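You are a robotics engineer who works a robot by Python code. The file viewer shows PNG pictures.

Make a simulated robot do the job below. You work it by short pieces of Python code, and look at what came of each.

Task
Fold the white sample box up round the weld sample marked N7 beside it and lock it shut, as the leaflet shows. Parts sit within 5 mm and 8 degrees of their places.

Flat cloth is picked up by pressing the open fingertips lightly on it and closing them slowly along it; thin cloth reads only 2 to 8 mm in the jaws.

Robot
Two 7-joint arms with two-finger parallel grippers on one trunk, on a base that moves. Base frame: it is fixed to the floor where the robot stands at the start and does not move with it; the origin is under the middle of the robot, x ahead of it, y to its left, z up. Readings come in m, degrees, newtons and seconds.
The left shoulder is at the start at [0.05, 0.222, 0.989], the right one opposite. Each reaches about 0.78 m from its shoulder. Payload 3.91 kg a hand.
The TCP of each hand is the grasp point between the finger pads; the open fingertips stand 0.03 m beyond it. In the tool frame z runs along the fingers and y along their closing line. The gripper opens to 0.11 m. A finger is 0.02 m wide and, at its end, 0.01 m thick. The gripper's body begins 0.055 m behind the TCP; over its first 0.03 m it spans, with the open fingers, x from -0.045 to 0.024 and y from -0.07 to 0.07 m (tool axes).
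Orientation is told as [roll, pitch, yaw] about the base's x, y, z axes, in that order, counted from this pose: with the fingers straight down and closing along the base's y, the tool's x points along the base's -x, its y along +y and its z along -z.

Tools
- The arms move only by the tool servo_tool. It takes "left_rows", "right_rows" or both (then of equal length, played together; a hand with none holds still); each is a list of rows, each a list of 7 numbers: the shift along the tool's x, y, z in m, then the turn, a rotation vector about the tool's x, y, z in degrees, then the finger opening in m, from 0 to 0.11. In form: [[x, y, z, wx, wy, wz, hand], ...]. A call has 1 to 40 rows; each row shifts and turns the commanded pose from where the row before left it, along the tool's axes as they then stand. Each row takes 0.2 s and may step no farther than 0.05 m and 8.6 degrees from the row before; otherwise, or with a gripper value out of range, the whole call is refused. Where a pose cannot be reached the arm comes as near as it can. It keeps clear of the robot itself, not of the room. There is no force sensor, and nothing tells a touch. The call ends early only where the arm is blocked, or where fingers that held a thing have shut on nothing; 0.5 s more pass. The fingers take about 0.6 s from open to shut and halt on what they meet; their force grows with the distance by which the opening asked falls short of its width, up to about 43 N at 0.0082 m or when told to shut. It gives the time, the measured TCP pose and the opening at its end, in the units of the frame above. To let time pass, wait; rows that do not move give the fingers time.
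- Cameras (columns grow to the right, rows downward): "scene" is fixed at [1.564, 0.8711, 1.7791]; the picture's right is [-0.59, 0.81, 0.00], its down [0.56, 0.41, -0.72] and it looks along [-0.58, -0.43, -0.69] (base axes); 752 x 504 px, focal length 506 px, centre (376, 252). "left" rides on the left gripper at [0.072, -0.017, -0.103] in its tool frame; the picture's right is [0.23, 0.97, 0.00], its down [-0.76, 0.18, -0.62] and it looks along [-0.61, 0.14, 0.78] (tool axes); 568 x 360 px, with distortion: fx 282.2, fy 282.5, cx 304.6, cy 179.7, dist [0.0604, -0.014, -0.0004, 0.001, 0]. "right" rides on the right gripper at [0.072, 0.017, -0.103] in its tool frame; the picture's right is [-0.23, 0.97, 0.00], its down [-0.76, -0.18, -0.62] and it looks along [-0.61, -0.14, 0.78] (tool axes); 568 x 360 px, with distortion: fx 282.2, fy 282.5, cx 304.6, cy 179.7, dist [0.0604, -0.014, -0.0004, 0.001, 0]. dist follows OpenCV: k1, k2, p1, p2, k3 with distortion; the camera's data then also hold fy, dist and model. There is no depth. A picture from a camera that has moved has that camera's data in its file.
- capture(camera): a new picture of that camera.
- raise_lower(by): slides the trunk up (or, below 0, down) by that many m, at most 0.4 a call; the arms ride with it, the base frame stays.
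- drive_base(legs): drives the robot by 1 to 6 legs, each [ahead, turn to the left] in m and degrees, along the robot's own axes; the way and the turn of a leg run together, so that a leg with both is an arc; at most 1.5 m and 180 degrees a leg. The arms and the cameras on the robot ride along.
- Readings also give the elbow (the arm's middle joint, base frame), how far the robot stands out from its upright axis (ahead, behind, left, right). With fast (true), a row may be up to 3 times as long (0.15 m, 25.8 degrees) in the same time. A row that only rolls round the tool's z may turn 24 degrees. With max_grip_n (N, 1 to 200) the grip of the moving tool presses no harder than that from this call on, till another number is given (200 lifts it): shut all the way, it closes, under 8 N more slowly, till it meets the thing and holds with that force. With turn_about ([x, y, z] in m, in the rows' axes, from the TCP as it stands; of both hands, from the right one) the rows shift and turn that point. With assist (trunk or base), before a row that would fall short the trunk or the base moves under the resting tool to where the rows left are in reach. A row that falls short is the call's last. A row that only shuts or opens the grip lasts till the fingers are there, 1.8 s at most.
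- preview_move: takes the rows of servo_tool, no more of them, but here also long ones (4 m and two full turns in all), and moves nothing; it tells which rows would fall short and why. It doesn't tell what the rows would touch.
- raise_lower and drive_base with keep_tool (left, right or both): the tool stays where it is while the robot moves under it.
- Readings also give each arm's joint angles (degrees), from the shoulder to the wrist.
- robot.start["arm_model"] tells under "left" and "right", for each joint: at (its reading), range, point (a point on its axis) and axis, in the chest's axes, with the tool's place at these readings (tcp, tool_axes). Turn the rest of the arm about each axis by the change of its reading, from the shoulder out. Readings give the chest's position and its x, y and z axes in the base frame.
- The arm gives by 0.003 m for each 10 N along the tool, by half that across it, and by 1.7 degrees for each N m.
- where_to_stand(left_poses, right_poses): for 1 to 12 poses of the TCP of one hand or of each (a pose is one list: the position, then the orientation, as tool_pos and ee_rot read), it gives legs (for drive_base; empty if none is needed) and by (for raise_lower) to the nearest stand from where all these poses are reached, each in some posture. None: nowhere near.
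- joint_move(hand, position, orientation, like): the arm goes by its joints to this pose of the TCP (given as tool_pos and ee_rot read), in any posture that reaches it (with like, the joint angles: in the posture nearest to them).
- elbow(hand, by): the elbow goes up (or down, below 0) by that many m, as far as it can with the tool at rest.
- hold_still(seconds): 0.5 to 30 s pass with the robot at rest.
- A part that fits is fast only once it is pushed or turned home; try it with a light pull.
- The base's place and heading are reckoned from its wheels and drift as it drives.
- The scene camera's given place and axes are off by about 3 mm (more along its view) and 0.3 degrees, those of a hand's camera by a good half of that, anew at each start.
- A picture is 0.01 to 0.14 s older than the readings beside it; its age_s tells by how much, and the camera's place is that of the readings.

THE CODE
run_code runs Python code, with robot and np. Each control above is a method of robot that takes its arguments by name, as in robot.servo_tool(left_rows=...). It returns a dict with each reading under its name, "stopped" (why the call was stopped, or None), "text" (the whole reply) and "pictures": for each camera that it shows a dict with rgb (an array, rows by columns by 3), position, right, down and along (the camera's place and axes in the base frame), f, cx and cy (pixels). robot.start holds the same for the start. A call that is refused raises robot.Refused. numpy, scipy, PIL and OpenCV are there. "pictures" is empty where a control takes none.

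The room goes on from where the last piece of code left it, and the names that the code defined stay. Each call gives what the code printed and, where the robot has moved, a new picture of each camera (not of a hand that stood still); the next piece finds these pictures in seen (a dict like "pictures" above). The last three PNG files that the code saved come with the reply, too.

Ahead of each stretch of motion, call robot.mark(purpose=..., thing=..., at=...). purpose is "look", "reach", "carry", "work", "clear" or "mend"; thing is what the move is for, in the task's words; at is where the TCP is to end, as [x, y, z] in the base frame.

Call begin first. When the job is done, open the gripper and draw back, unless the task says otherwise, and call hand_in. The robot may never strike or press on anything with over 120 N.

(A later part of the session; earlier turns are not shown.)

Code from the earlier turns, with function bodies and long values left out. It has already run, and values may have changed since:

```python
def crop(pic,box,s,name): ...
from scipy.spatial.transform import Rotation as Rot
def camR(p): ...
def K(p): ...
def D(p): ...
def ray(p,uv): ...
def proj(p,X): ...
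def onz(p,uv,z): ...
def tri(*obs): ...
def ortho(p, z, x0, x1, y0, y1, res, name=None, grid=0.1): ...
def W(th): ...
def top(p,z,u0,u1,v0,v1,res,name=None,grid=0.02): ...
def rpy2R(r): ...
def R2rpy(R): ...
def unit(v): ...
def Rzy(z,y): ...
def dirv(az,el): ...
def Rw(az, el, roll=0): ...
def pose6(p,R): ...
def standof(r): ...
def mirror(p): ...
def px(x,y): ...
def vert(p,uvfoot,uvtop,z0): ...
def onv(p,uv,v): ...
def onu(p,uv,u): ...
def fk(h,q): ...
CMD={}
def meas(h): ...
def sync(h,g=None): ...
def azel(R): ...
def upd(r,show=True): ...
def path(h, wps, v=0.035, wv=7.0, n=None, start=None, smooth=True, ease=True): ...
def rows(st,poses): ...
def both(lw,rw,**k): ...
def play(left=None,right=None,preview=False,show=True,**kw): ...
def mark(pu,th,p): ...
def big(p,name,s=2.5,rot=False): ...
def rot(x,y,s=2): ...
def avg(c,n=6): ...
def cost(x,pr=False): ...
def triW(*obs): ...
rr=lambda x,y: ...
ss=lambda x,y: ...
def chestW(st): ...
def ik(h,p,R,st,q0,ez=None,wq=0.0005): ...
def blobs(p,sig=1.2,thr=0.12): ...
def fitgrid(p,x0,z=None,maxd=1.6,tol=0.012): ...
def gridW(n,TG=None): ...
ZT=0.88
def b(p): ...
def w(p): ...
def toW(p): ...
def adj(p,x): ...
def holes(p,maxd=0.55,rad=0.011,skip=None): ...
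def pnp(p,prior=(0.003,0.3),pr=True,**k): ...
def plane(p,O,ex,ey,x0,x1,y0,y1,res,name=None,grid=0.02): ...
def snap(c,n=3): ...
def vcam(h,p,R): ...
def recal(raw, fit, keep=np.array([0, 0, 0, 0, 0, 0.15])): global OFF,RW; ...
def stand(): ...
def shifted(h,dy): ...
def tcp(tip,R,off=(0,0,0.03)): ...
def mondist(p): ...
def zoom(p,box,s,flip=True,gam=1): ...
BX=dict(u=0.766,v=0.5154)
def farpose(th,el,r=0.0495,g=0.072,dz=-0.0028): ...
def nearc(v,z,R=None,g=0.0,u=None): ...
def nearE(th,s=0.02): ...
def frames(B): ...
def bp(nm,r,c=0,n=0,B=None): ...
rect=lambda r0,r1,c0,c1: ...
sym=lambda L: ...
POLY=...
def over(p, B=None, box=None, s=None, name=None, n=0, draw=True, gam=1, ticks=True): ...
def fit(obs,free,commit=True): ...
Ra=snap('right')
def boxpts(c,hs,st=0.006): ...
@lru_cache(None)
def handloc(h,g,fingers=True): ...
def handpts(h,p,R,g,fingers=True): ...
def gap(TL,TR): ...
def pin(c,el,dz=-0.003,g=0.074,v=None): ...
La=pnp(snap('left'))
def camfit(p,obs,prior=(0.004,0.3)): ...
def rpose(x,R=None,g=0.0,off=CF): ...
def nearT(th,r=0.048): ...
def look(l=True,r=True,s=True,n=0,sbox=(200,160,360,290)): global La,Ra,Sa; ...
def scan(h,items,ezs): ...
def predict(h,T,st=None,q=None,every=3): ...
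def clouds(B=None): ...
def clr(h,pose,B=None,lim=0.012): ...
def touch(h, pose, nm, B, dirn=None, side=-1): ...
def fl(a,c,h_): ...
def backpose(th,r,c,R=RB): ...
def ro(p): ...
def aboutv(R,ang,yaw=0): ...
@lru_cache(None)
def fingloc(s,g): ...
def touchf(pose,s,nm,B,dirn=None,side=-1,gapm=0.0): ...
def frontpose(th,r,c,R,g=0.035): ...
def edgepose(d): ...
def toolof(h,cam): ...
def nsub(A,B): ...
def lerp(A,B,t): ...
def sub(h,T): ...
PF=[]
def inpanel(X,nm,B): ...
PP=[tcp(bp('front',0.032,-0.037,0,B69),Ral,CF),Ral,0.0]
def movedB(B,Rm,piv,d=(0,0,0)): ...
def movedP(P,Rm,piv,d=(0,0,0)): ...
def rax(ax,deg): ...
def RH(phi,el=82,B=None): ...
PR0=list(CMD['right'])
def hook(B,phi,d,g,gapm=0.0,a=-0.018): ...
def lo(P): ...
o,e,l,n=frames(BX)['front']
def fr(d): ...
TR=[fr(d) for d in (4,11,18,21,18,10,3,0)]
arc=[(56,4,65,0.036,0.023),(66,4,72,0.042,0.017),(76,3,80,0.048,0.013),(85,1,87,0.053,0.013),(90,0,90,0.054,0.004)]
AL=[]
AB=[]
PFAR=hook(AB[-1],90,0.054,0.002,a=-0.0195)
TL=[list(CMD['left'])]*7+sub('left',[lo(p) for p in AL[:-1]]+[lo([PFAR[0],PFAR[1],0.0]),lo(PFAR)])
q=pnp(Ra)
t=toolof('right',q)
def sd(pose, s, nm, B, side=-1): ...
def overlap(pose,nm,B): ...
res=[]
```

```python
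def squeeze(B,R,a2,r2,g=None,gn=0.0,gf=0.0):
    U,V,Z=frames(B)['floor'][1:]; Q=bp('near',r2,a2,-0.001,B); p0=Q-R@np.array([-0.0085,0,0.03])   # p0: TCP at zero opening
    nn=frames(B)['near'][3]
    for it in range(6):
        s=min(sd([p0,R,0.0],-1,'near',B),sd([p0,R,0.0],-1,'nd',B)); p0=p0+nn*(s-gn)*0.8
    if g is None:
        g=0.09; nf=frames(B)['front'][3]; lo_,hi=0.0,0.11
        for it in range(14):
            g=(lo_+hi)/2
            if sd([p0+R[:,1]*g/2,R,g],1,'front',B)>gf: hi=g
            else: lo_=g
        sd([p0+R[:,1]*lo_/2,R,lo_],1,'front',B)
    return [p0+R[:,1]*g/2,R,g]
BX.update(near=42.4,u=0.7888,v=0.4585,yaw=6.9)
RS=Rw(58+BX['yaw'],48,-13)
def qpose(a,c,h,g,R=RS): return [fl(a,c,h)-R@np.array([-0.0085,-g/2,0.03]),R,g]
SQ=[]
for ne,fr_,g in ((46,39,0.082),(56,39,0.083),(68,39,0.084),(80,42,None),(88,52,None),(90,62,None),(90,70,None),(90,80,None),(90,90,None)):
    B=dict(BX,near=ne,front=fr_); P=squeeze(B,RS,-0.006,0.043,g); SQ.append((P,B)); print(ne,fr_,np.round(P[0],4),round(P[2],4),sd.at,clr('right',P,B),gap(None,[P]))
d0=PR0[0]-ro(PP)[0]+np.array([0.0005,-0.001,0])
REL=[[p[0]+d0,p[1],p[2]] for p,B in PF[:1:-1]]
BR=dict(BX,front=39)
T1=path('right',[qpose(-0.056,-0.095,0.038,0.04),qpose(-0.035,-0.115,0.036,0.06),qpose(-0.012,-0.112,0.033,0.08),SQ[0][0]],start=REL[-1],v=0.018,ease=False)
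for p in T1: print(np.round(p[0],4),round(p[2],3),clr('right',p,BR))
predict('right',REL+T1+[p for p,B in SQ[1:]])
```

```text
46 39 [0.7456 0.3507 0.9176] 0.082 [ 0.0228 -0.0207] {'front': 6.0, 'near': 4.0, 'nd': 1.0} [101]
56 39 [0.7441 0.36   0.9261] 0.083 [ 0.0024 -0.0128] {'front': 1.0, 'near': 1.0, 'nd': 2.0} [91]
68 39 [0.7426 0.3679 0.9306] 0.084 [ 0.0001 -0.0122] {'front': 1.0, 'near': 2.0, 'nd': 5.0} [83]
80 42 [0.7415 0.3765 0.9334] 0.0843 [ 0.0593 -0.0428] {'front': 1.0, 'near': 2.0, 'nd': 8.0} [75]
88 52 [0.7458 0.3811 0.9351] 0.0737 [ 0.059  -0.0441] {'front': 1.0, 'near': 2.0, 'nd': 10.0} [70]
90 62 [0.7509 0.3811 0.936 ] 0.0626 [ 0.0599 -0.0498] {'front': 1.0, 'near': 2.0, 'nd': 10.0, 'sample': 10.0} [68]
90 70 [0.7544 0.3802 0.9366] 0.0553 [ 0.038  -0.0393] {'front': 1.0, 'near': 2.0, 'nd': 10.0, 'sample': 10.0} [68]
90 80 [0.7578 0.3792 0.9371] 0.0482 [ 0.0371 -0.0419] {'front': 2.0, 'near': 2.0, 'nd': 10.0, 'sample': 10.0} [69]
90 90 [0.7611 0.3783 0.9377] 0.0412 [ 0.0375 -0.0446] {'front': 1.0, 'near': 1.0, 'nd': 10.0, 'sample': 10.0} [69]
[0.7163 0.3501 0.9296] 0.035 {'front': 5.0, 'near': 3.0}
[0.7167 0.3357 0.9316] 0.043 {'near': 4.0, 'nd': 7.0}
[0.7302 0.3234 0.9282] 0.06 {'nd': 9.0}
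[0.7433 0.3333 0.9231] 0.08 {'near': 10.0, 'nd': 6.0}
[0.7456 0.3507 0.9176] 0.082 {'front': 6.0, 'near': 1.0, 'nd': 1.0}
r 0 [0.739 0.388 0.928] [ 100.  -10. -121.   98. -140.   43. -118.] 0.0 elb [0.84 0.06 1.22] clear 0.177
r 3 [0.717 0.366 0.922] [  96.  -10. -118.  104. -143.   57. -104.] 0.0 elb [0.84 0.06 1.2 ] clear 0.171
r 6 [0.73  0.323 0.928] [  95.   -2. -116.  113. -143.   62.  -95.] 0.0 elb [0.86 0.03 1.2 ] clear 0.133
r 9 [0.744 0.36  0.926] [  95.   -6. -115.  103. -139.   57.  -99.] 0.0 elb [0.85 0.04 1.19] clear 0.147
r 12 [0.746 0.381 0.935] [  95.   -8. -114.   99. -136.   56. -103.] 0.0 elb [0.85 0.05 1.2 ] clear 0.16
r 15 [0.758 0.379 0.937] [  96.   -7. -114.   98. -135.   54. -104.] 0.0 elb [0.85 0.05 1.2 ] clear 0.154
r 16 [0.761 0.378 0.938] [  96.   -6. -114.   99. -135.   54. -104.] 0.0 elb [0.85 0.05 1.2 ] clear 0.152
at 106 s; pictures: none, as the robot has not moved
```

```python
SQ=[]
for ne,fr_,g in ((46,39,0.094),(56,39,0.094),(68,39,0.092),(80,42,None),(87,50,None),(90,58,None),(90,64,None)):
    B=dict(BX,near=ne,front=fr_); P=squeeze(B,RS,-0.006,0.043,g); SQ.append((P,B))
for (P,B),(P2,B2) in zip(SQ[:3],SQ[1:4]):
    for t_ in (0,0.33,0.66):
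        Pm=lerp(P,P2,t_); print(B['near'],t_,round(sd(Pm,1,'front',B)*1e3,1),clr('right',Pm,dict(B,near=90)))
T1=path('right',[qpose(-0.060,-0.095,0.040,0.036),qpose(-0.038,-0.116,0.036,0.06),qpose(-0.012,-0.112,0.033,0.09),SQ[0][0]],start=REL[-1],v=0.014,ease=False)
A_=REL[-1]
for p in T1:
    print(np.round(p[0],4),round(p[2],3),clr('right',lerp(A_,p,0.5),BR),clr('right',p,BR)); A_=p
for p,(x,B) in zip(REL,PF[:1:-1]): print(B['front'],round(sd(p,1,'front',dict(BX,front=max(39,B['front'])))*1e3,1),clr('right',p,dict(BX,front=max(39,B['front']))))
```

```text
46 0 13.9 {}
46 0.33 12.4 {}
46 0.66 11.7 {'front': 11.0}
56 0 10.1 {'front': 9.0}
56 0.33 8.5 {'front': 8.0}
56 0.66 7.6 {'front': 7.0}
68 0 5.9 {'front': 6.0}
68 0.33 2.7 {'front': 3.0}
68 0.66 0.2 {'front': 1.0, 'near': 11.0}
[0.7147 0.3533 0.9298] 0.031 {'front': 4.0, 'near': 1.0} {'front': 4.0, 'near': 3.0}
[0.7141 0.342  0.9336] 0.034 {'front': 5.0, 'near': 6.0} {'front': 7.0, 'near': 11.0}
[0.7163 0.3309 0.933 ] 0.044 {'front': 11.0, 'near': 8.0, 'nd': 11.0} {'near': 5.0, 'nd': 8.0}
[0.7261 0.3222 0.9286] 0.059 {'near': 7.0, 'nd': 7.0} {'nd': 11.0}
[0.7358 0.3287 0.9246] 0.081 {'nd': 9.0} {'nd': 8.0}
[0.7391 0.3395 0.9206] 0.091 {'near': 10.0, 'nd': 5.0} {'near': 7.0, 'nd': 3.0}
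[0.7399 0.3523 0.9167] 0.094 {'near': 4.0, 'nd': 0.0} {'near': 1.0, 'nd': 1.0}
66 0.2 {'front': 1.0}
58 0.2 {'front': 1.0}
48 0.2 {'front': 2.0}
36 3.2 {'front': 4.0, 'near': 3.0}
at 106 s; pictures: none, as the robot has not moved
```

```python
REL[-1][0]=REL[-1][0]+[-0.002,0,0.001]; T1[0][0]=T1[0][0]+[-0.001,0,0]
TR=sub('right',[[PR0[0],PR0[1],0.013]]+REL+[ro(p) for p in T1[:-2]])
PLH=[CMD['left'][0]+[0,0,-0.004],CMD['left'][1],0.0]
mark('reach','near end wall of the sample box',T1[-3][0])
play(left=[lerp(CMD['left'],PLH,0.5),PLH],right=TR,show=True); BX['front']=39; look()
```

```text
t 108.7 stopped: None chest z 1.1789
left W [0.7639 0.5136 0.9419] [14.1 83.7  7.3] g 0.0024 err mm [-0.3 -0.4  7.8] deg [ 0.8 -0.1 -0.1] q [  91.   59. -100.  101.   85.  -75.   24.] elb [0.47 0.57 1.18]
right W [0.7349 0.3265 0.9244] [ 64.6  48.  -12.9] g 0.0808 err mm [ 0.1 -1.7  0.3] deg [ 0.   0.  -0.3] q [  94.   -2. -116.  112. -143.   61.  -95.] elb [0.87 0.03 1.19]
at 109 s; pictures: scene, right, a.png, b.png, c.png
```

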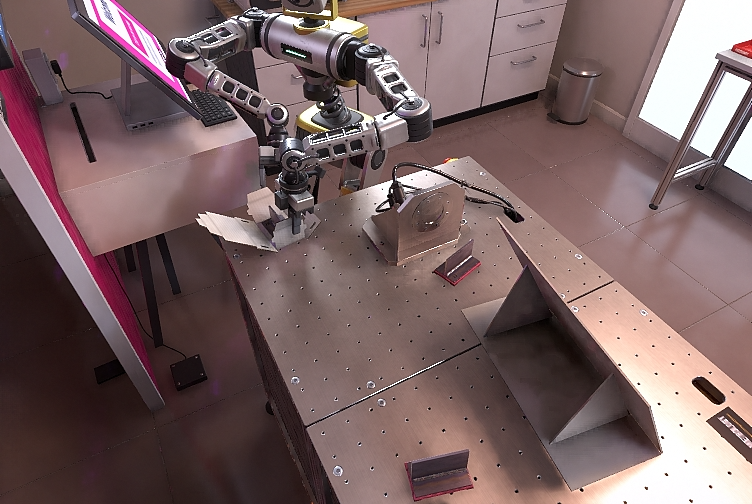

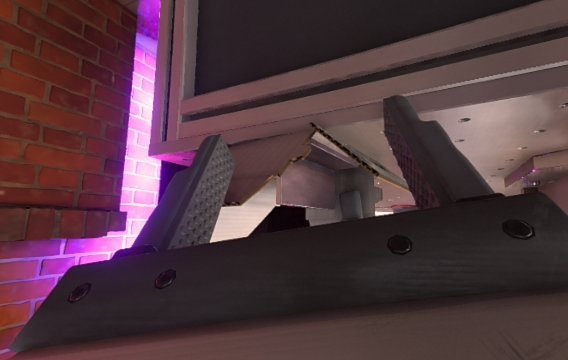

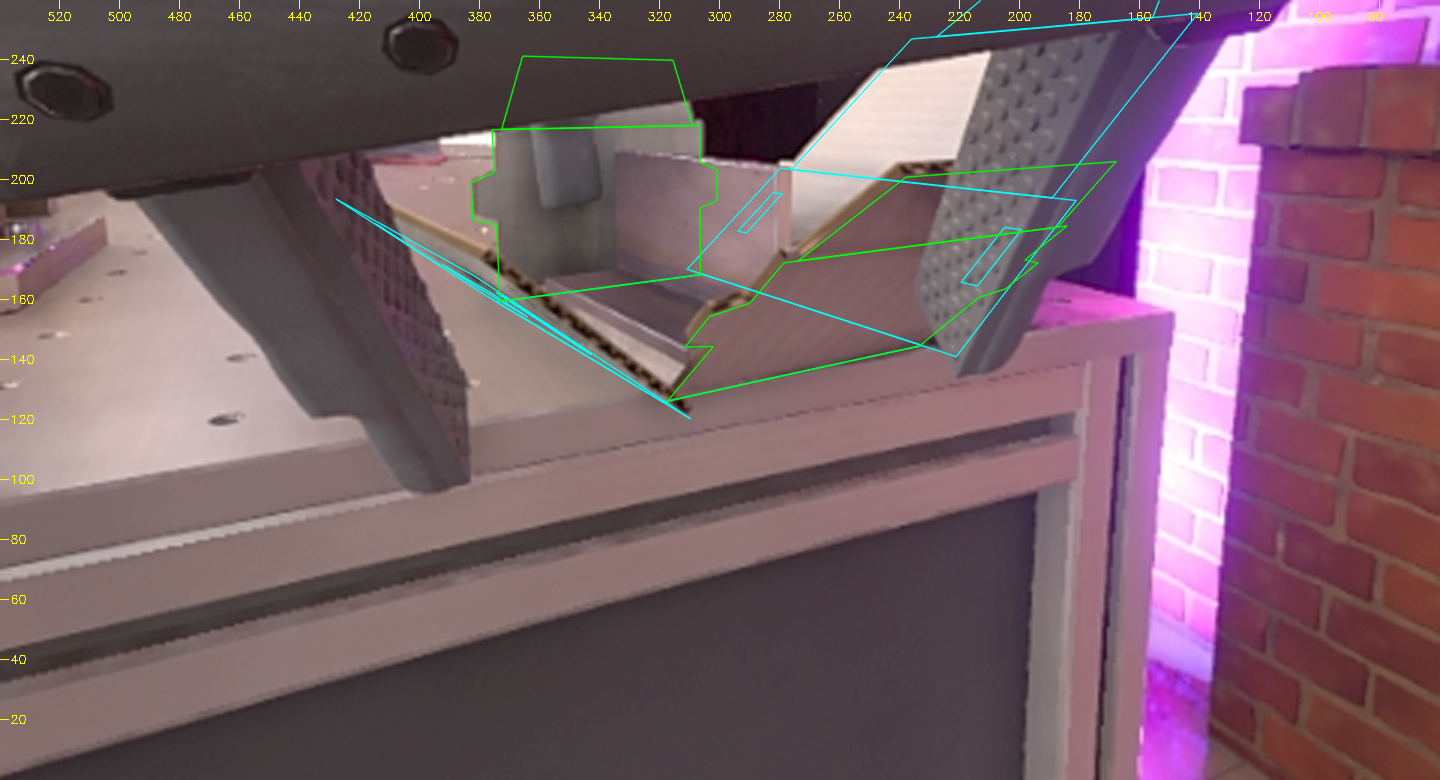

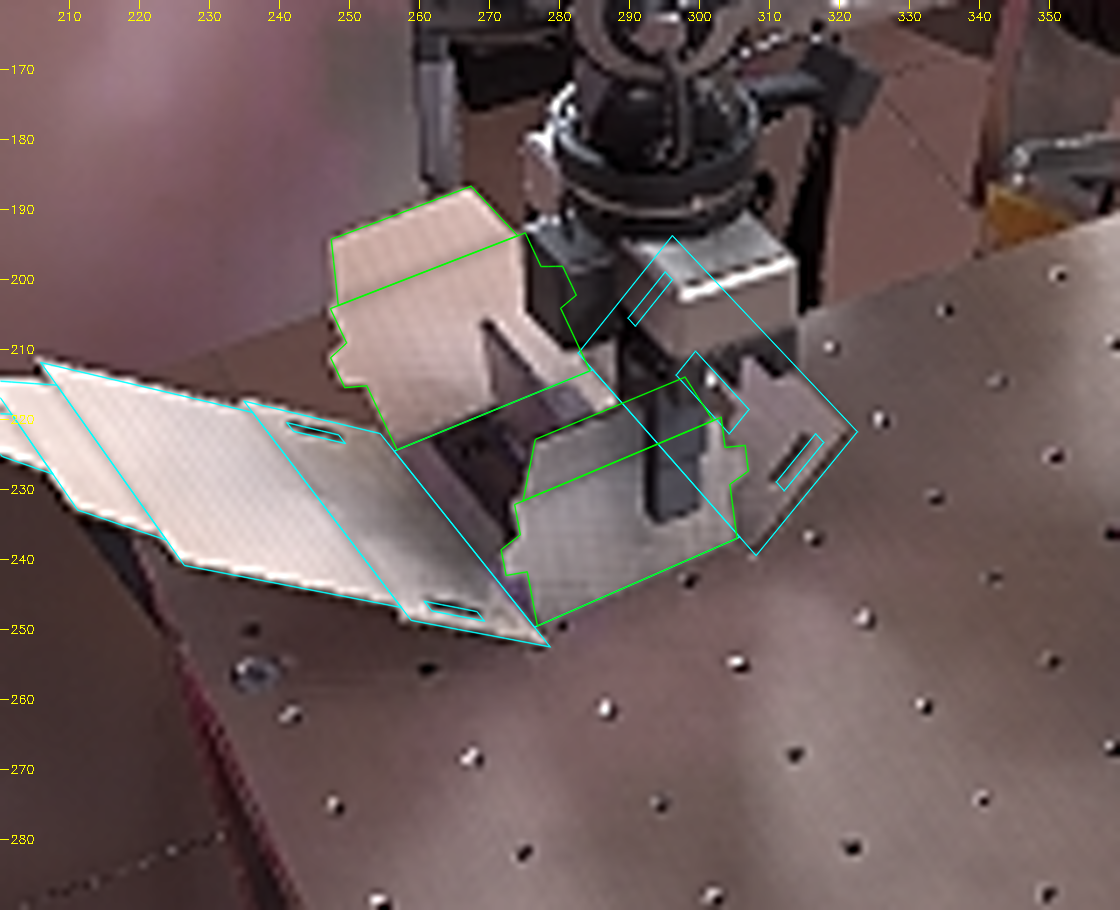

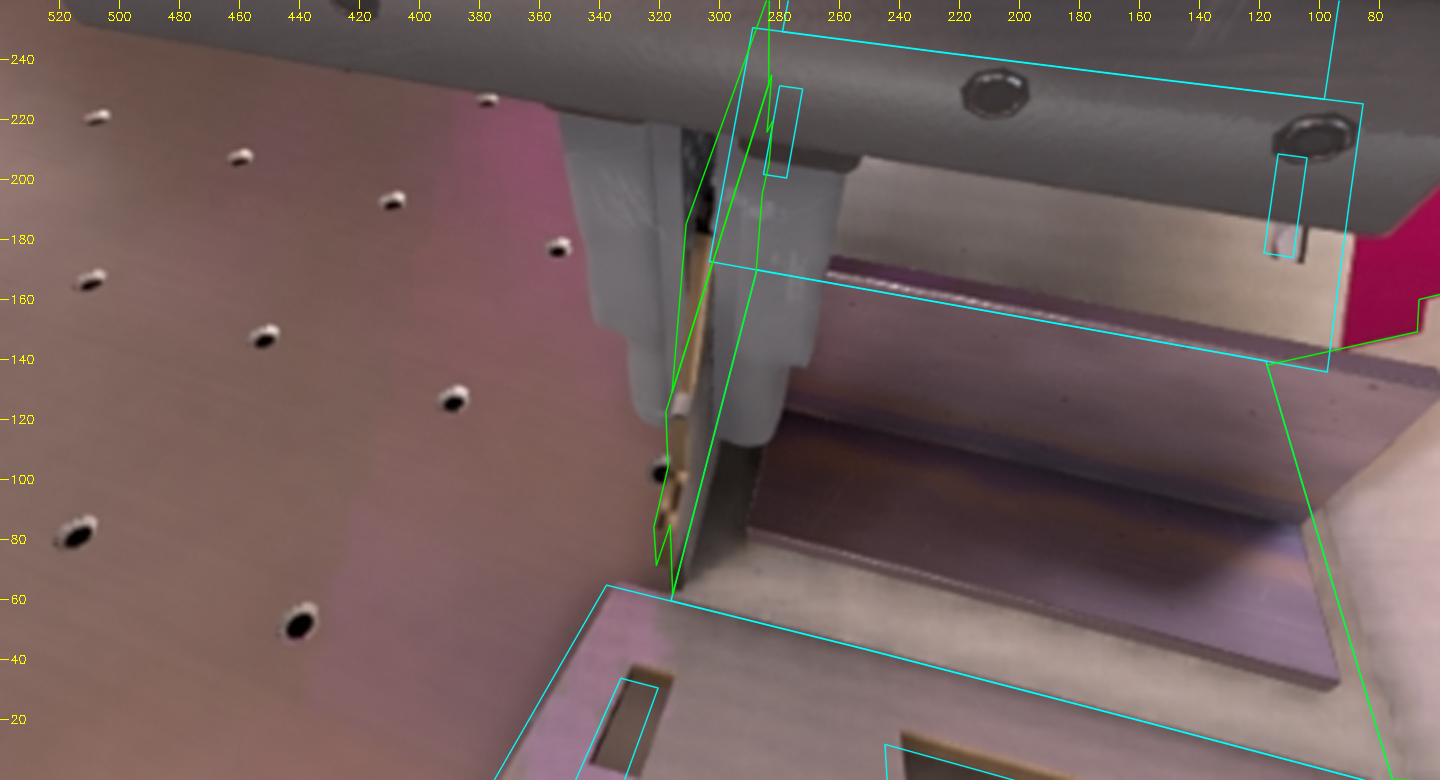

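```python
ROFF=np.array([0.001,-0.001,0.001])
TR=sub('right',[ro(p) for p in T1[-2:]]+[ro(p) for p,B in SQ[1:]])
mark('work','near end wall of the sample box',TR[-1][0])
play(right=TR,show=True); BX.update(near=90,front=64); look()
```

```text
t 111.2 stopped: None chest z 1.1789
left W [0.7641 0.5135 0.9419] [14.2 83.7  7.3] g 0.0024 err mm [-0.1 -0.5  7.8] deg [ 0.8 -0.1 -0. ] q [  91.   59. -100.  101.   85.  -75.   24.] elb [0.47 0.57 1.18]
right W [0.7515 0.3808 0.9357] [ 64.2  47.8 -13.3] g 0.0602 err mm [ 0.4 -1.   0.5] deg [ 0.1 -0.3 -0.5] q [  95.   -8. -114.   98. -136.   56. -103.] elb [0.85 0.05 1.2 ]
at 111 s; pictures: scene, right, a.png, b.png, c.png
```

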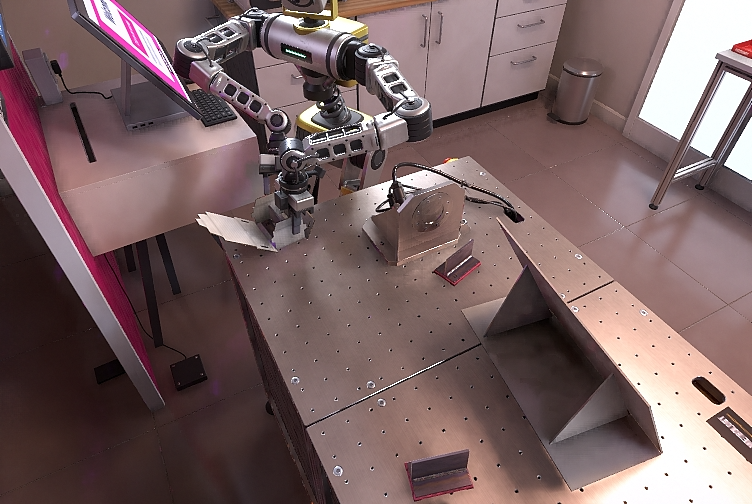

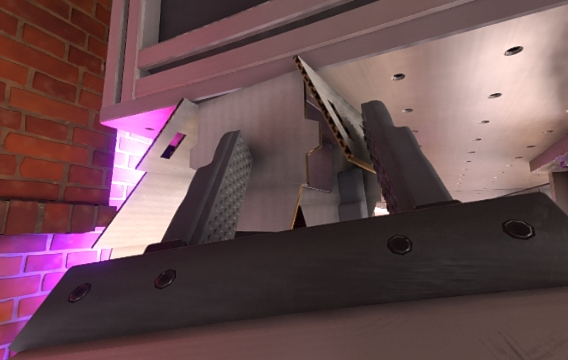

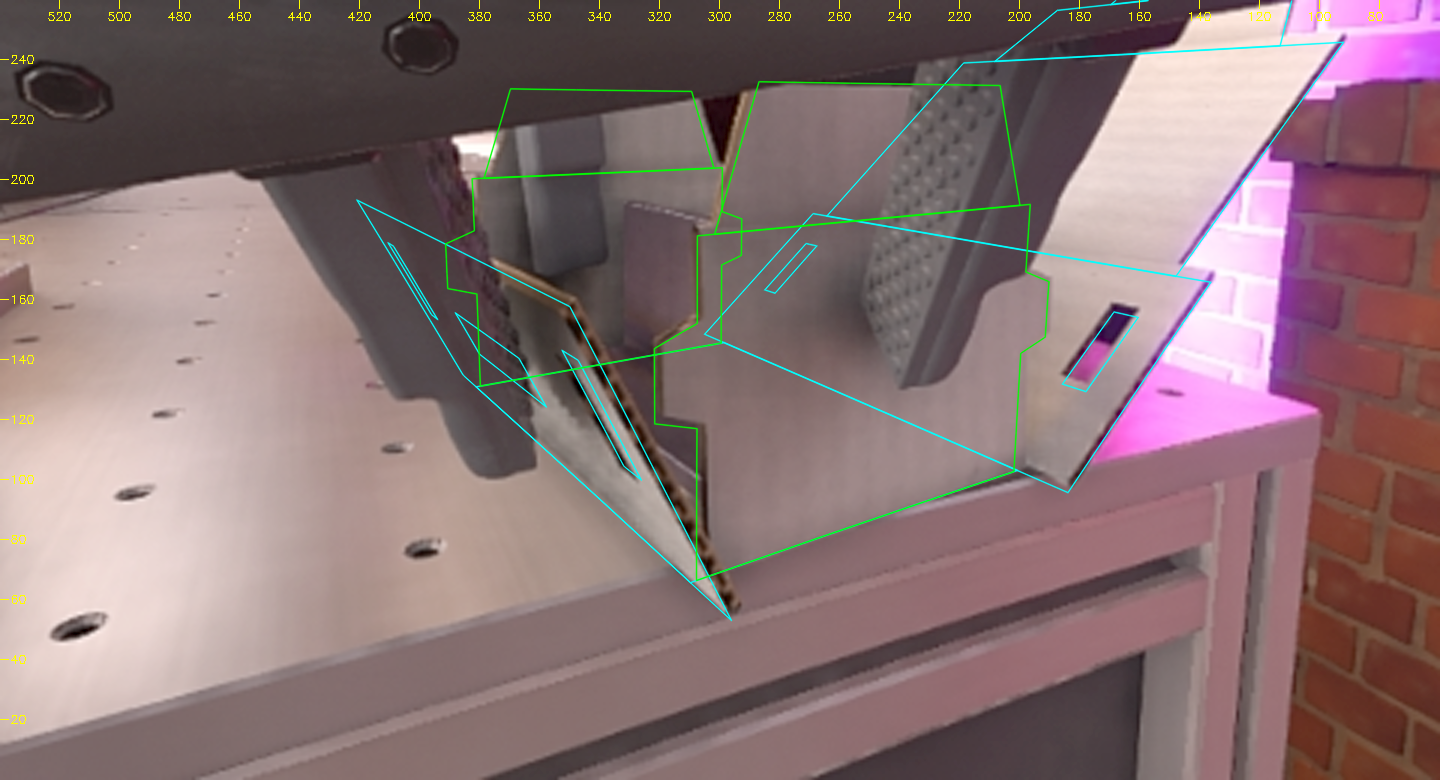

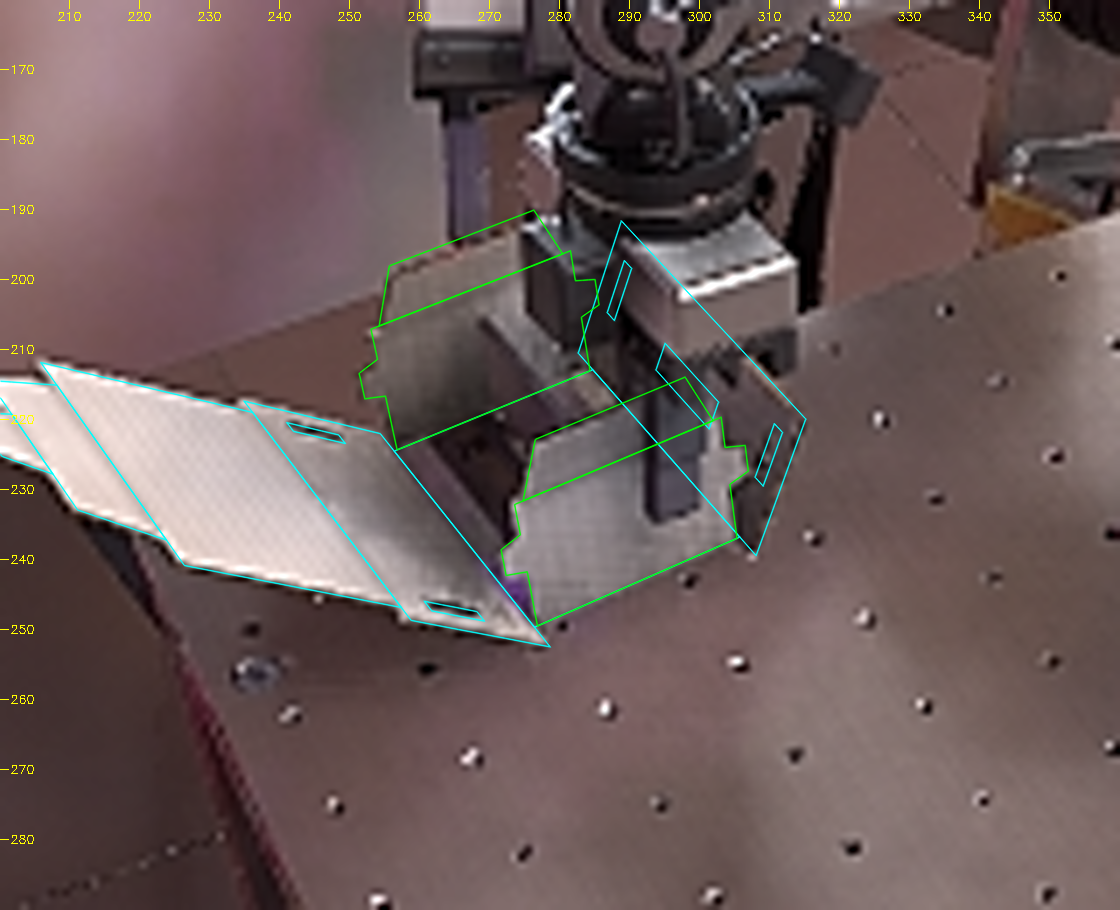

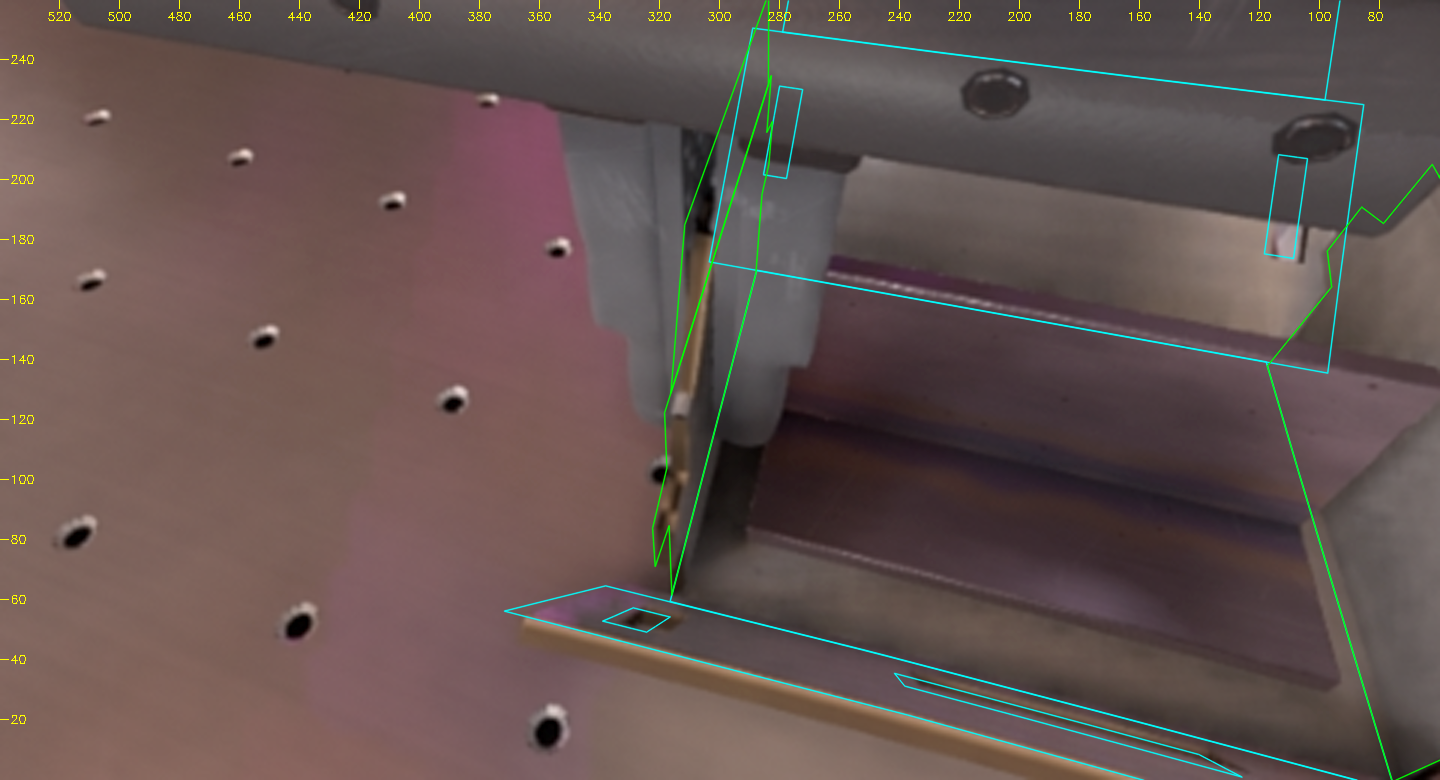

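```python
q=pnp(Ra); t=toolof('right',q); print('right true-cmd',np.round((t[0]-CMD['right'][0])*1e3,1)); RQ=q; over(q,name='a.png',gam=0.7,box=(120,40,380,240),s=5,draw=False)
```

```text
pnp n 7 mm [ 0.3 -0.9 -0.8] deg [-0.04 -0.05 -0.07] rms 0.29
right true-cmd [ 1.  -0.7  0.9]
at 111 s; pictures: a.png
```

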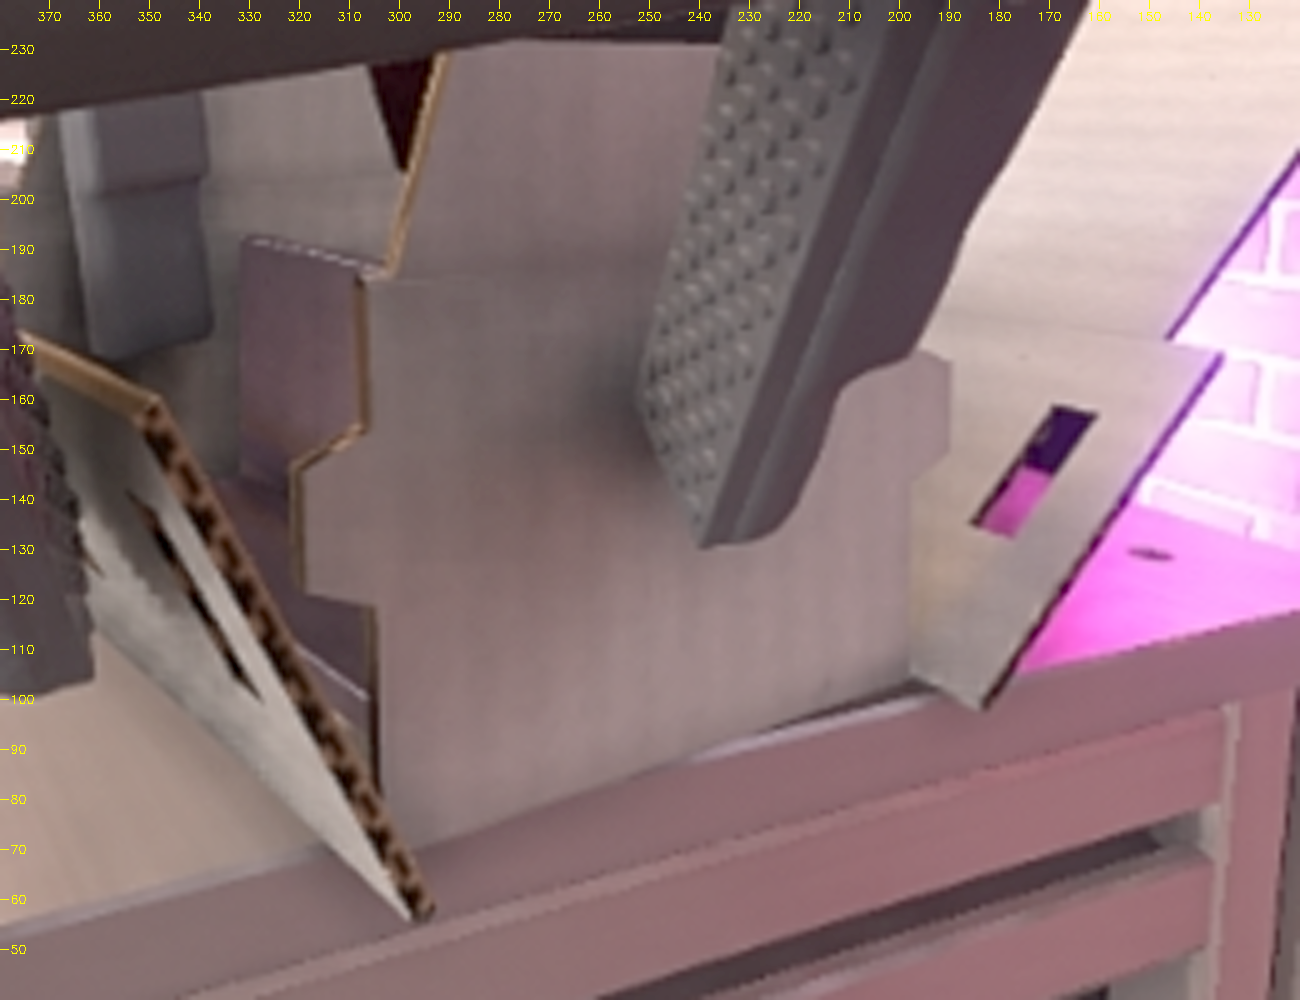

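```python
obs=[(q,('near',0.0595,-0.0413,-0.001),(367,282)),(q,('near',0.045,-0.0413,-0.001),(370,433)),(q,('near',0.042,-0.0493,-0.001),(301,473)),(q,('near',0.0295,-0.0493,-0.001),(305,593)),(q,('near',0.027,-0.0413,-0.001),(376,608)),
(q,('near',0.042,0.0493,-0.001),(950,363)),(q,('near',0.0295,0.0493,-0.001),(948,453)),(q,('near',0.027,0.0413,-0.001),(912,478)),
(q,('front',0.06,-0.0714,0),(151,408)),(q,('front',0,-0.0714,0),(425,917)),(q,('back',0.0622,-0.0714,0.001),(1219,353)),(q,('back',0,-0.0714,0.001),(979,708)),(q,('back',0.048,-0.0617,0.001),(1097,413)),(q,('back',0.0245,-0.0557,0.001),(971,523))]
fit(obs,['u','v','z','near','front','back'],commit=False)
fit(obs,['u','v','z','yaw','near','front','back'],commit=False)
```

```text
{'u': 0.7906, 'v': 0.4578, 'z': -0.0001, 'near': 91.4113, 'front': 62.7526, 'back': 40.6787} res [-0.6 -0.1 -0.3  0.9 -0.   0.6  0.4 -0.5  0.6  0.8 -0.5  0.2 -0.  -0.3  0.8 -0.8  0.1  0.1 -0.7 -0.7  0.5 -0.1 -0.4  0.1  0.2 -0.1  0.1 -0.6]
{'u': 0.7911, 'v': 0.4582, 'z': -0.0002, 'yaw': 6.6709, 'near': 91.475, 'front': 62.7675, 'back': 40.9735} res [-0.5 -0.3 -0.2  0.9 -0.   0.6  0.4 -0.4  0.7  0.9 -0.5  0.  -0.1 -0.5  0.8 -0.9  0.1  0.1 -0.6 -0.3  0.4  0.  -0.4  0.   0.1 -0.   0.  -0.7]
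at 111 s; pictures: none, as the robot has not moved
```

```python
fit(obs,['u','v','near','front','back'])
C0=CMD['right']; p0=C0[0]-C0[1][:,1]*C0[2]/2
gs=[]
for f_ in (62.7,72,80,86,90):
    P=squeeze(dict(BX,front=f_),RS,-0.0078,0.043); gs.append(P[2]); print(f_,round(P[2],4),np.round((ro(P)[0]-RS[:,1]*P[2]/2-p0)*1e3,1))
TR=[[p0+RS[:,1]*g/2,RS,g] for g in gs[1:]]
mark('work','front wall onto the tabs',TR[-1][0])
play(right=TR,show=True); BX.update(front=90); look()
```

```text
{'u': 0.7905, 'v': 0.4578, 'near': 91.3565, 'front': 62.7685, 'back': 40.6491} res [-0.6 -0.1 -0.3  1.  -0.   0.7  0.4 -0.5  0.6  0.8 -0.5  0.2 -0.1 -0.3  0.8 -0.7  0.2  0.2 -0.7 -0.7  0.5 -0.  -0.5  0.2  0.2 -0.   0.1 -0.6]
62.7 0.06 [-0.2  0.1  0. ]
72 0.052 [-0.2  0.1  0. ]
80 0.0463 [-0.2  0.1  0. ]
86 0.0421 [-0.2  0.1  0. ]
90 0.0392 [-0.2  0.1  0. ]
t 112.2 stopped: None chest z 1.1789
left W [0.7645 0.5144 0.9418] [13.8 83.9  6.5] g 0.0024 err mm [0.3 0.5 7.7] deg [ 0.7 -0.   0.4] q [  91.   59. -100.  101.   85.  -75.   25.] elb [0.47 0.57 1.18]
right W [0.7607 0.3786 0.937 ] [ 64.5  47.8 -13.2] g 0.039 err mm [-0.3 -0.5  0.2] deg [ 0.1 -0.2 -0.2] q [  96.   -6. -114.   99. -136.   54. -104.] elb [0.85 0.05 1.2 ]
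at 112 s; pictures: scene, right, a.png, b.png, c.png
```

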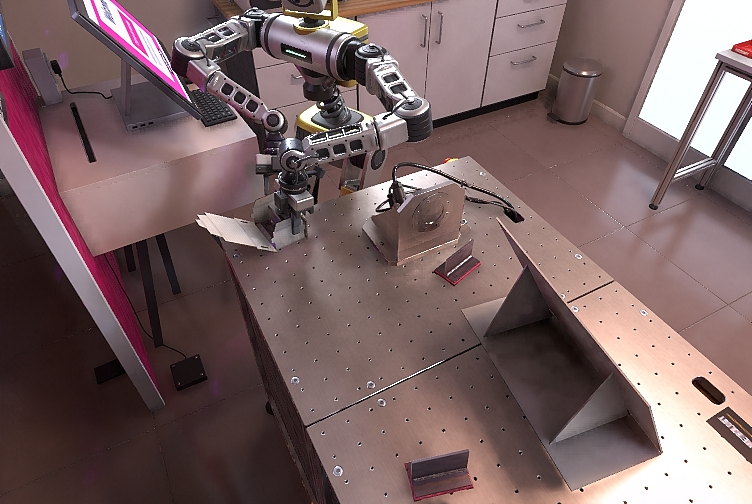

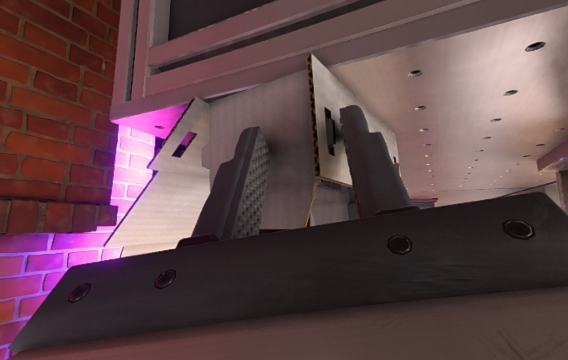

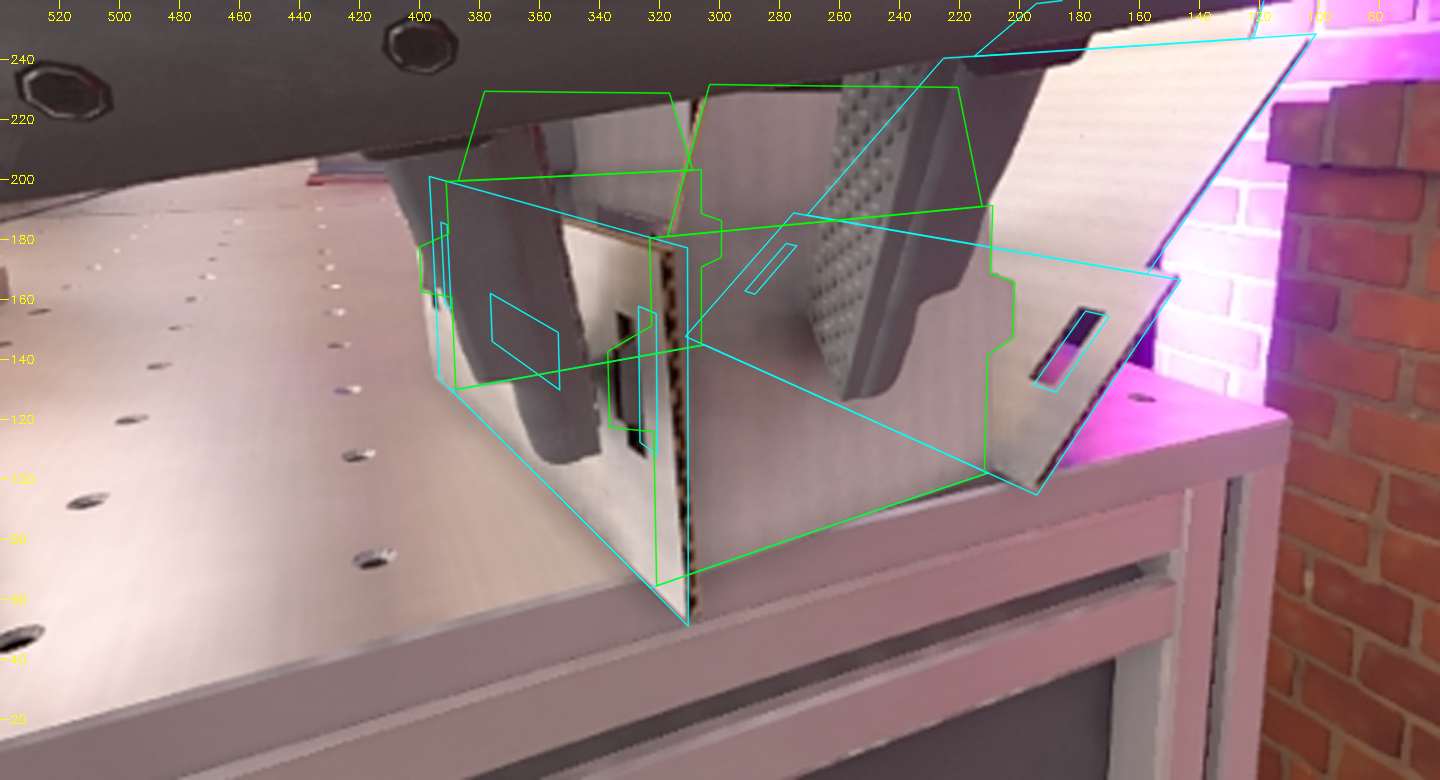

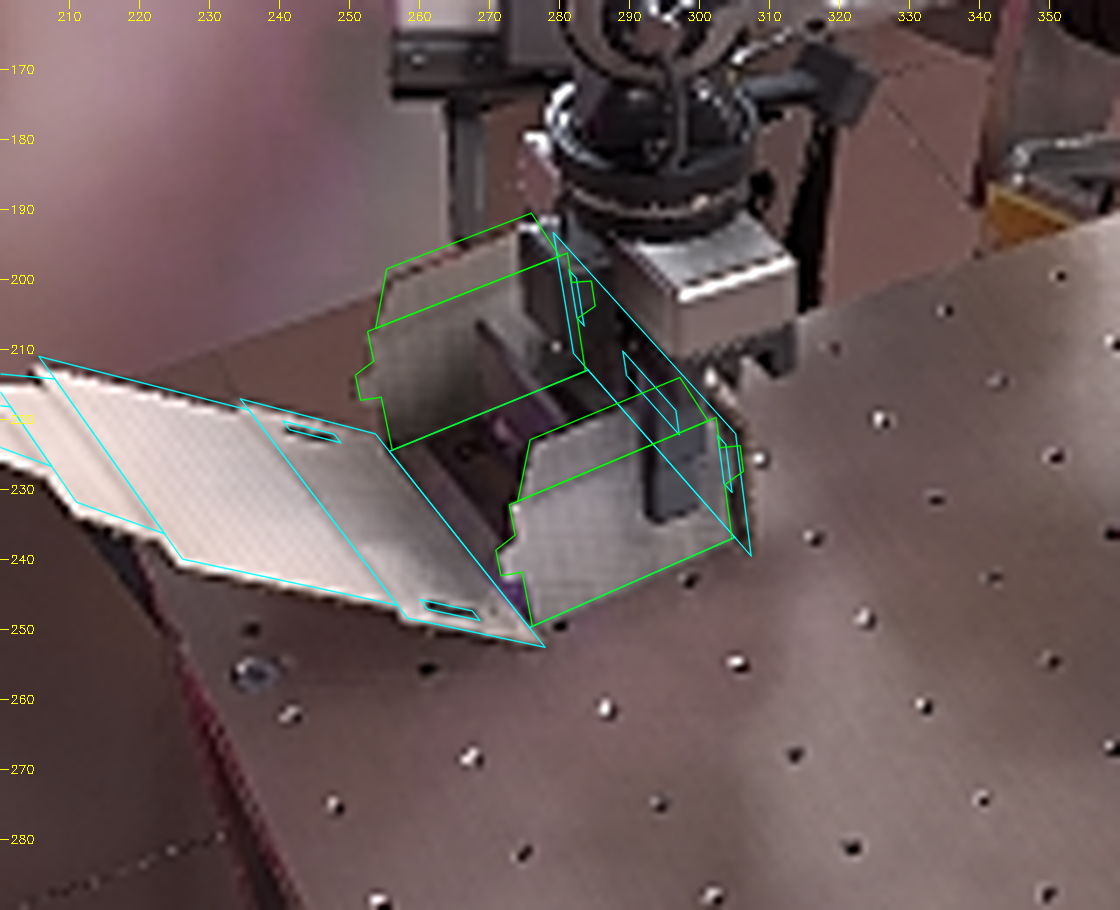

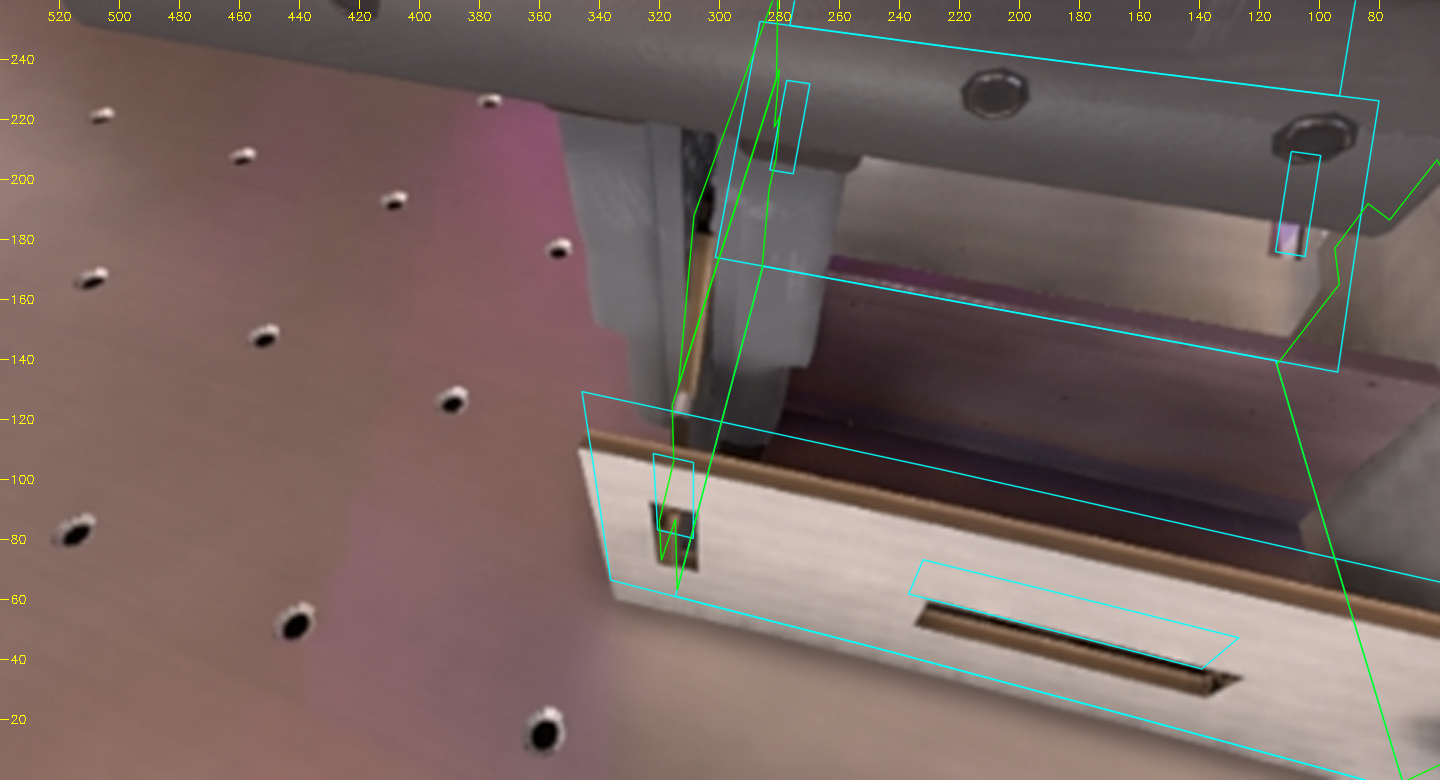

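```python
U=frames(BX)['floor'][1]; V=frames(BX)['floor'][2]
p1=p0+U*0.001+V*0.0005
TR=[[p1+RS[:,1]*g/2,RS,g] for g in (0.035,0.035)]
mark('work','front wall onto the tabs',TR[-1][0])
play(right=TR,show=True); look()
```

```text
t 112.7 stopped: None chest z 1.1789
left W [0.765  0.5143 0.9418] [14.2 83.8  6.4] g 0.0025 err mm [0.8 0.4 7.7] deg [ 0.7 -0.1  0.9] q [  91.   59. -100.  101.   85.  -75.   25.] elb [0.47 0.57 1.18]
right W [0.7609 0.3779 0.9363] [ 65.2  47.9 -12.8] g 0.0359 err mm [-3.1 -1.2 -0.8] deg [0.1 0.1 0.2] q [  96.   -6. -114.   99. -136.   54. -104.] elb [0.85 0.05 1.2 ]
at 113 s; pictures: scene, right, a.png, b.png, c.png
```

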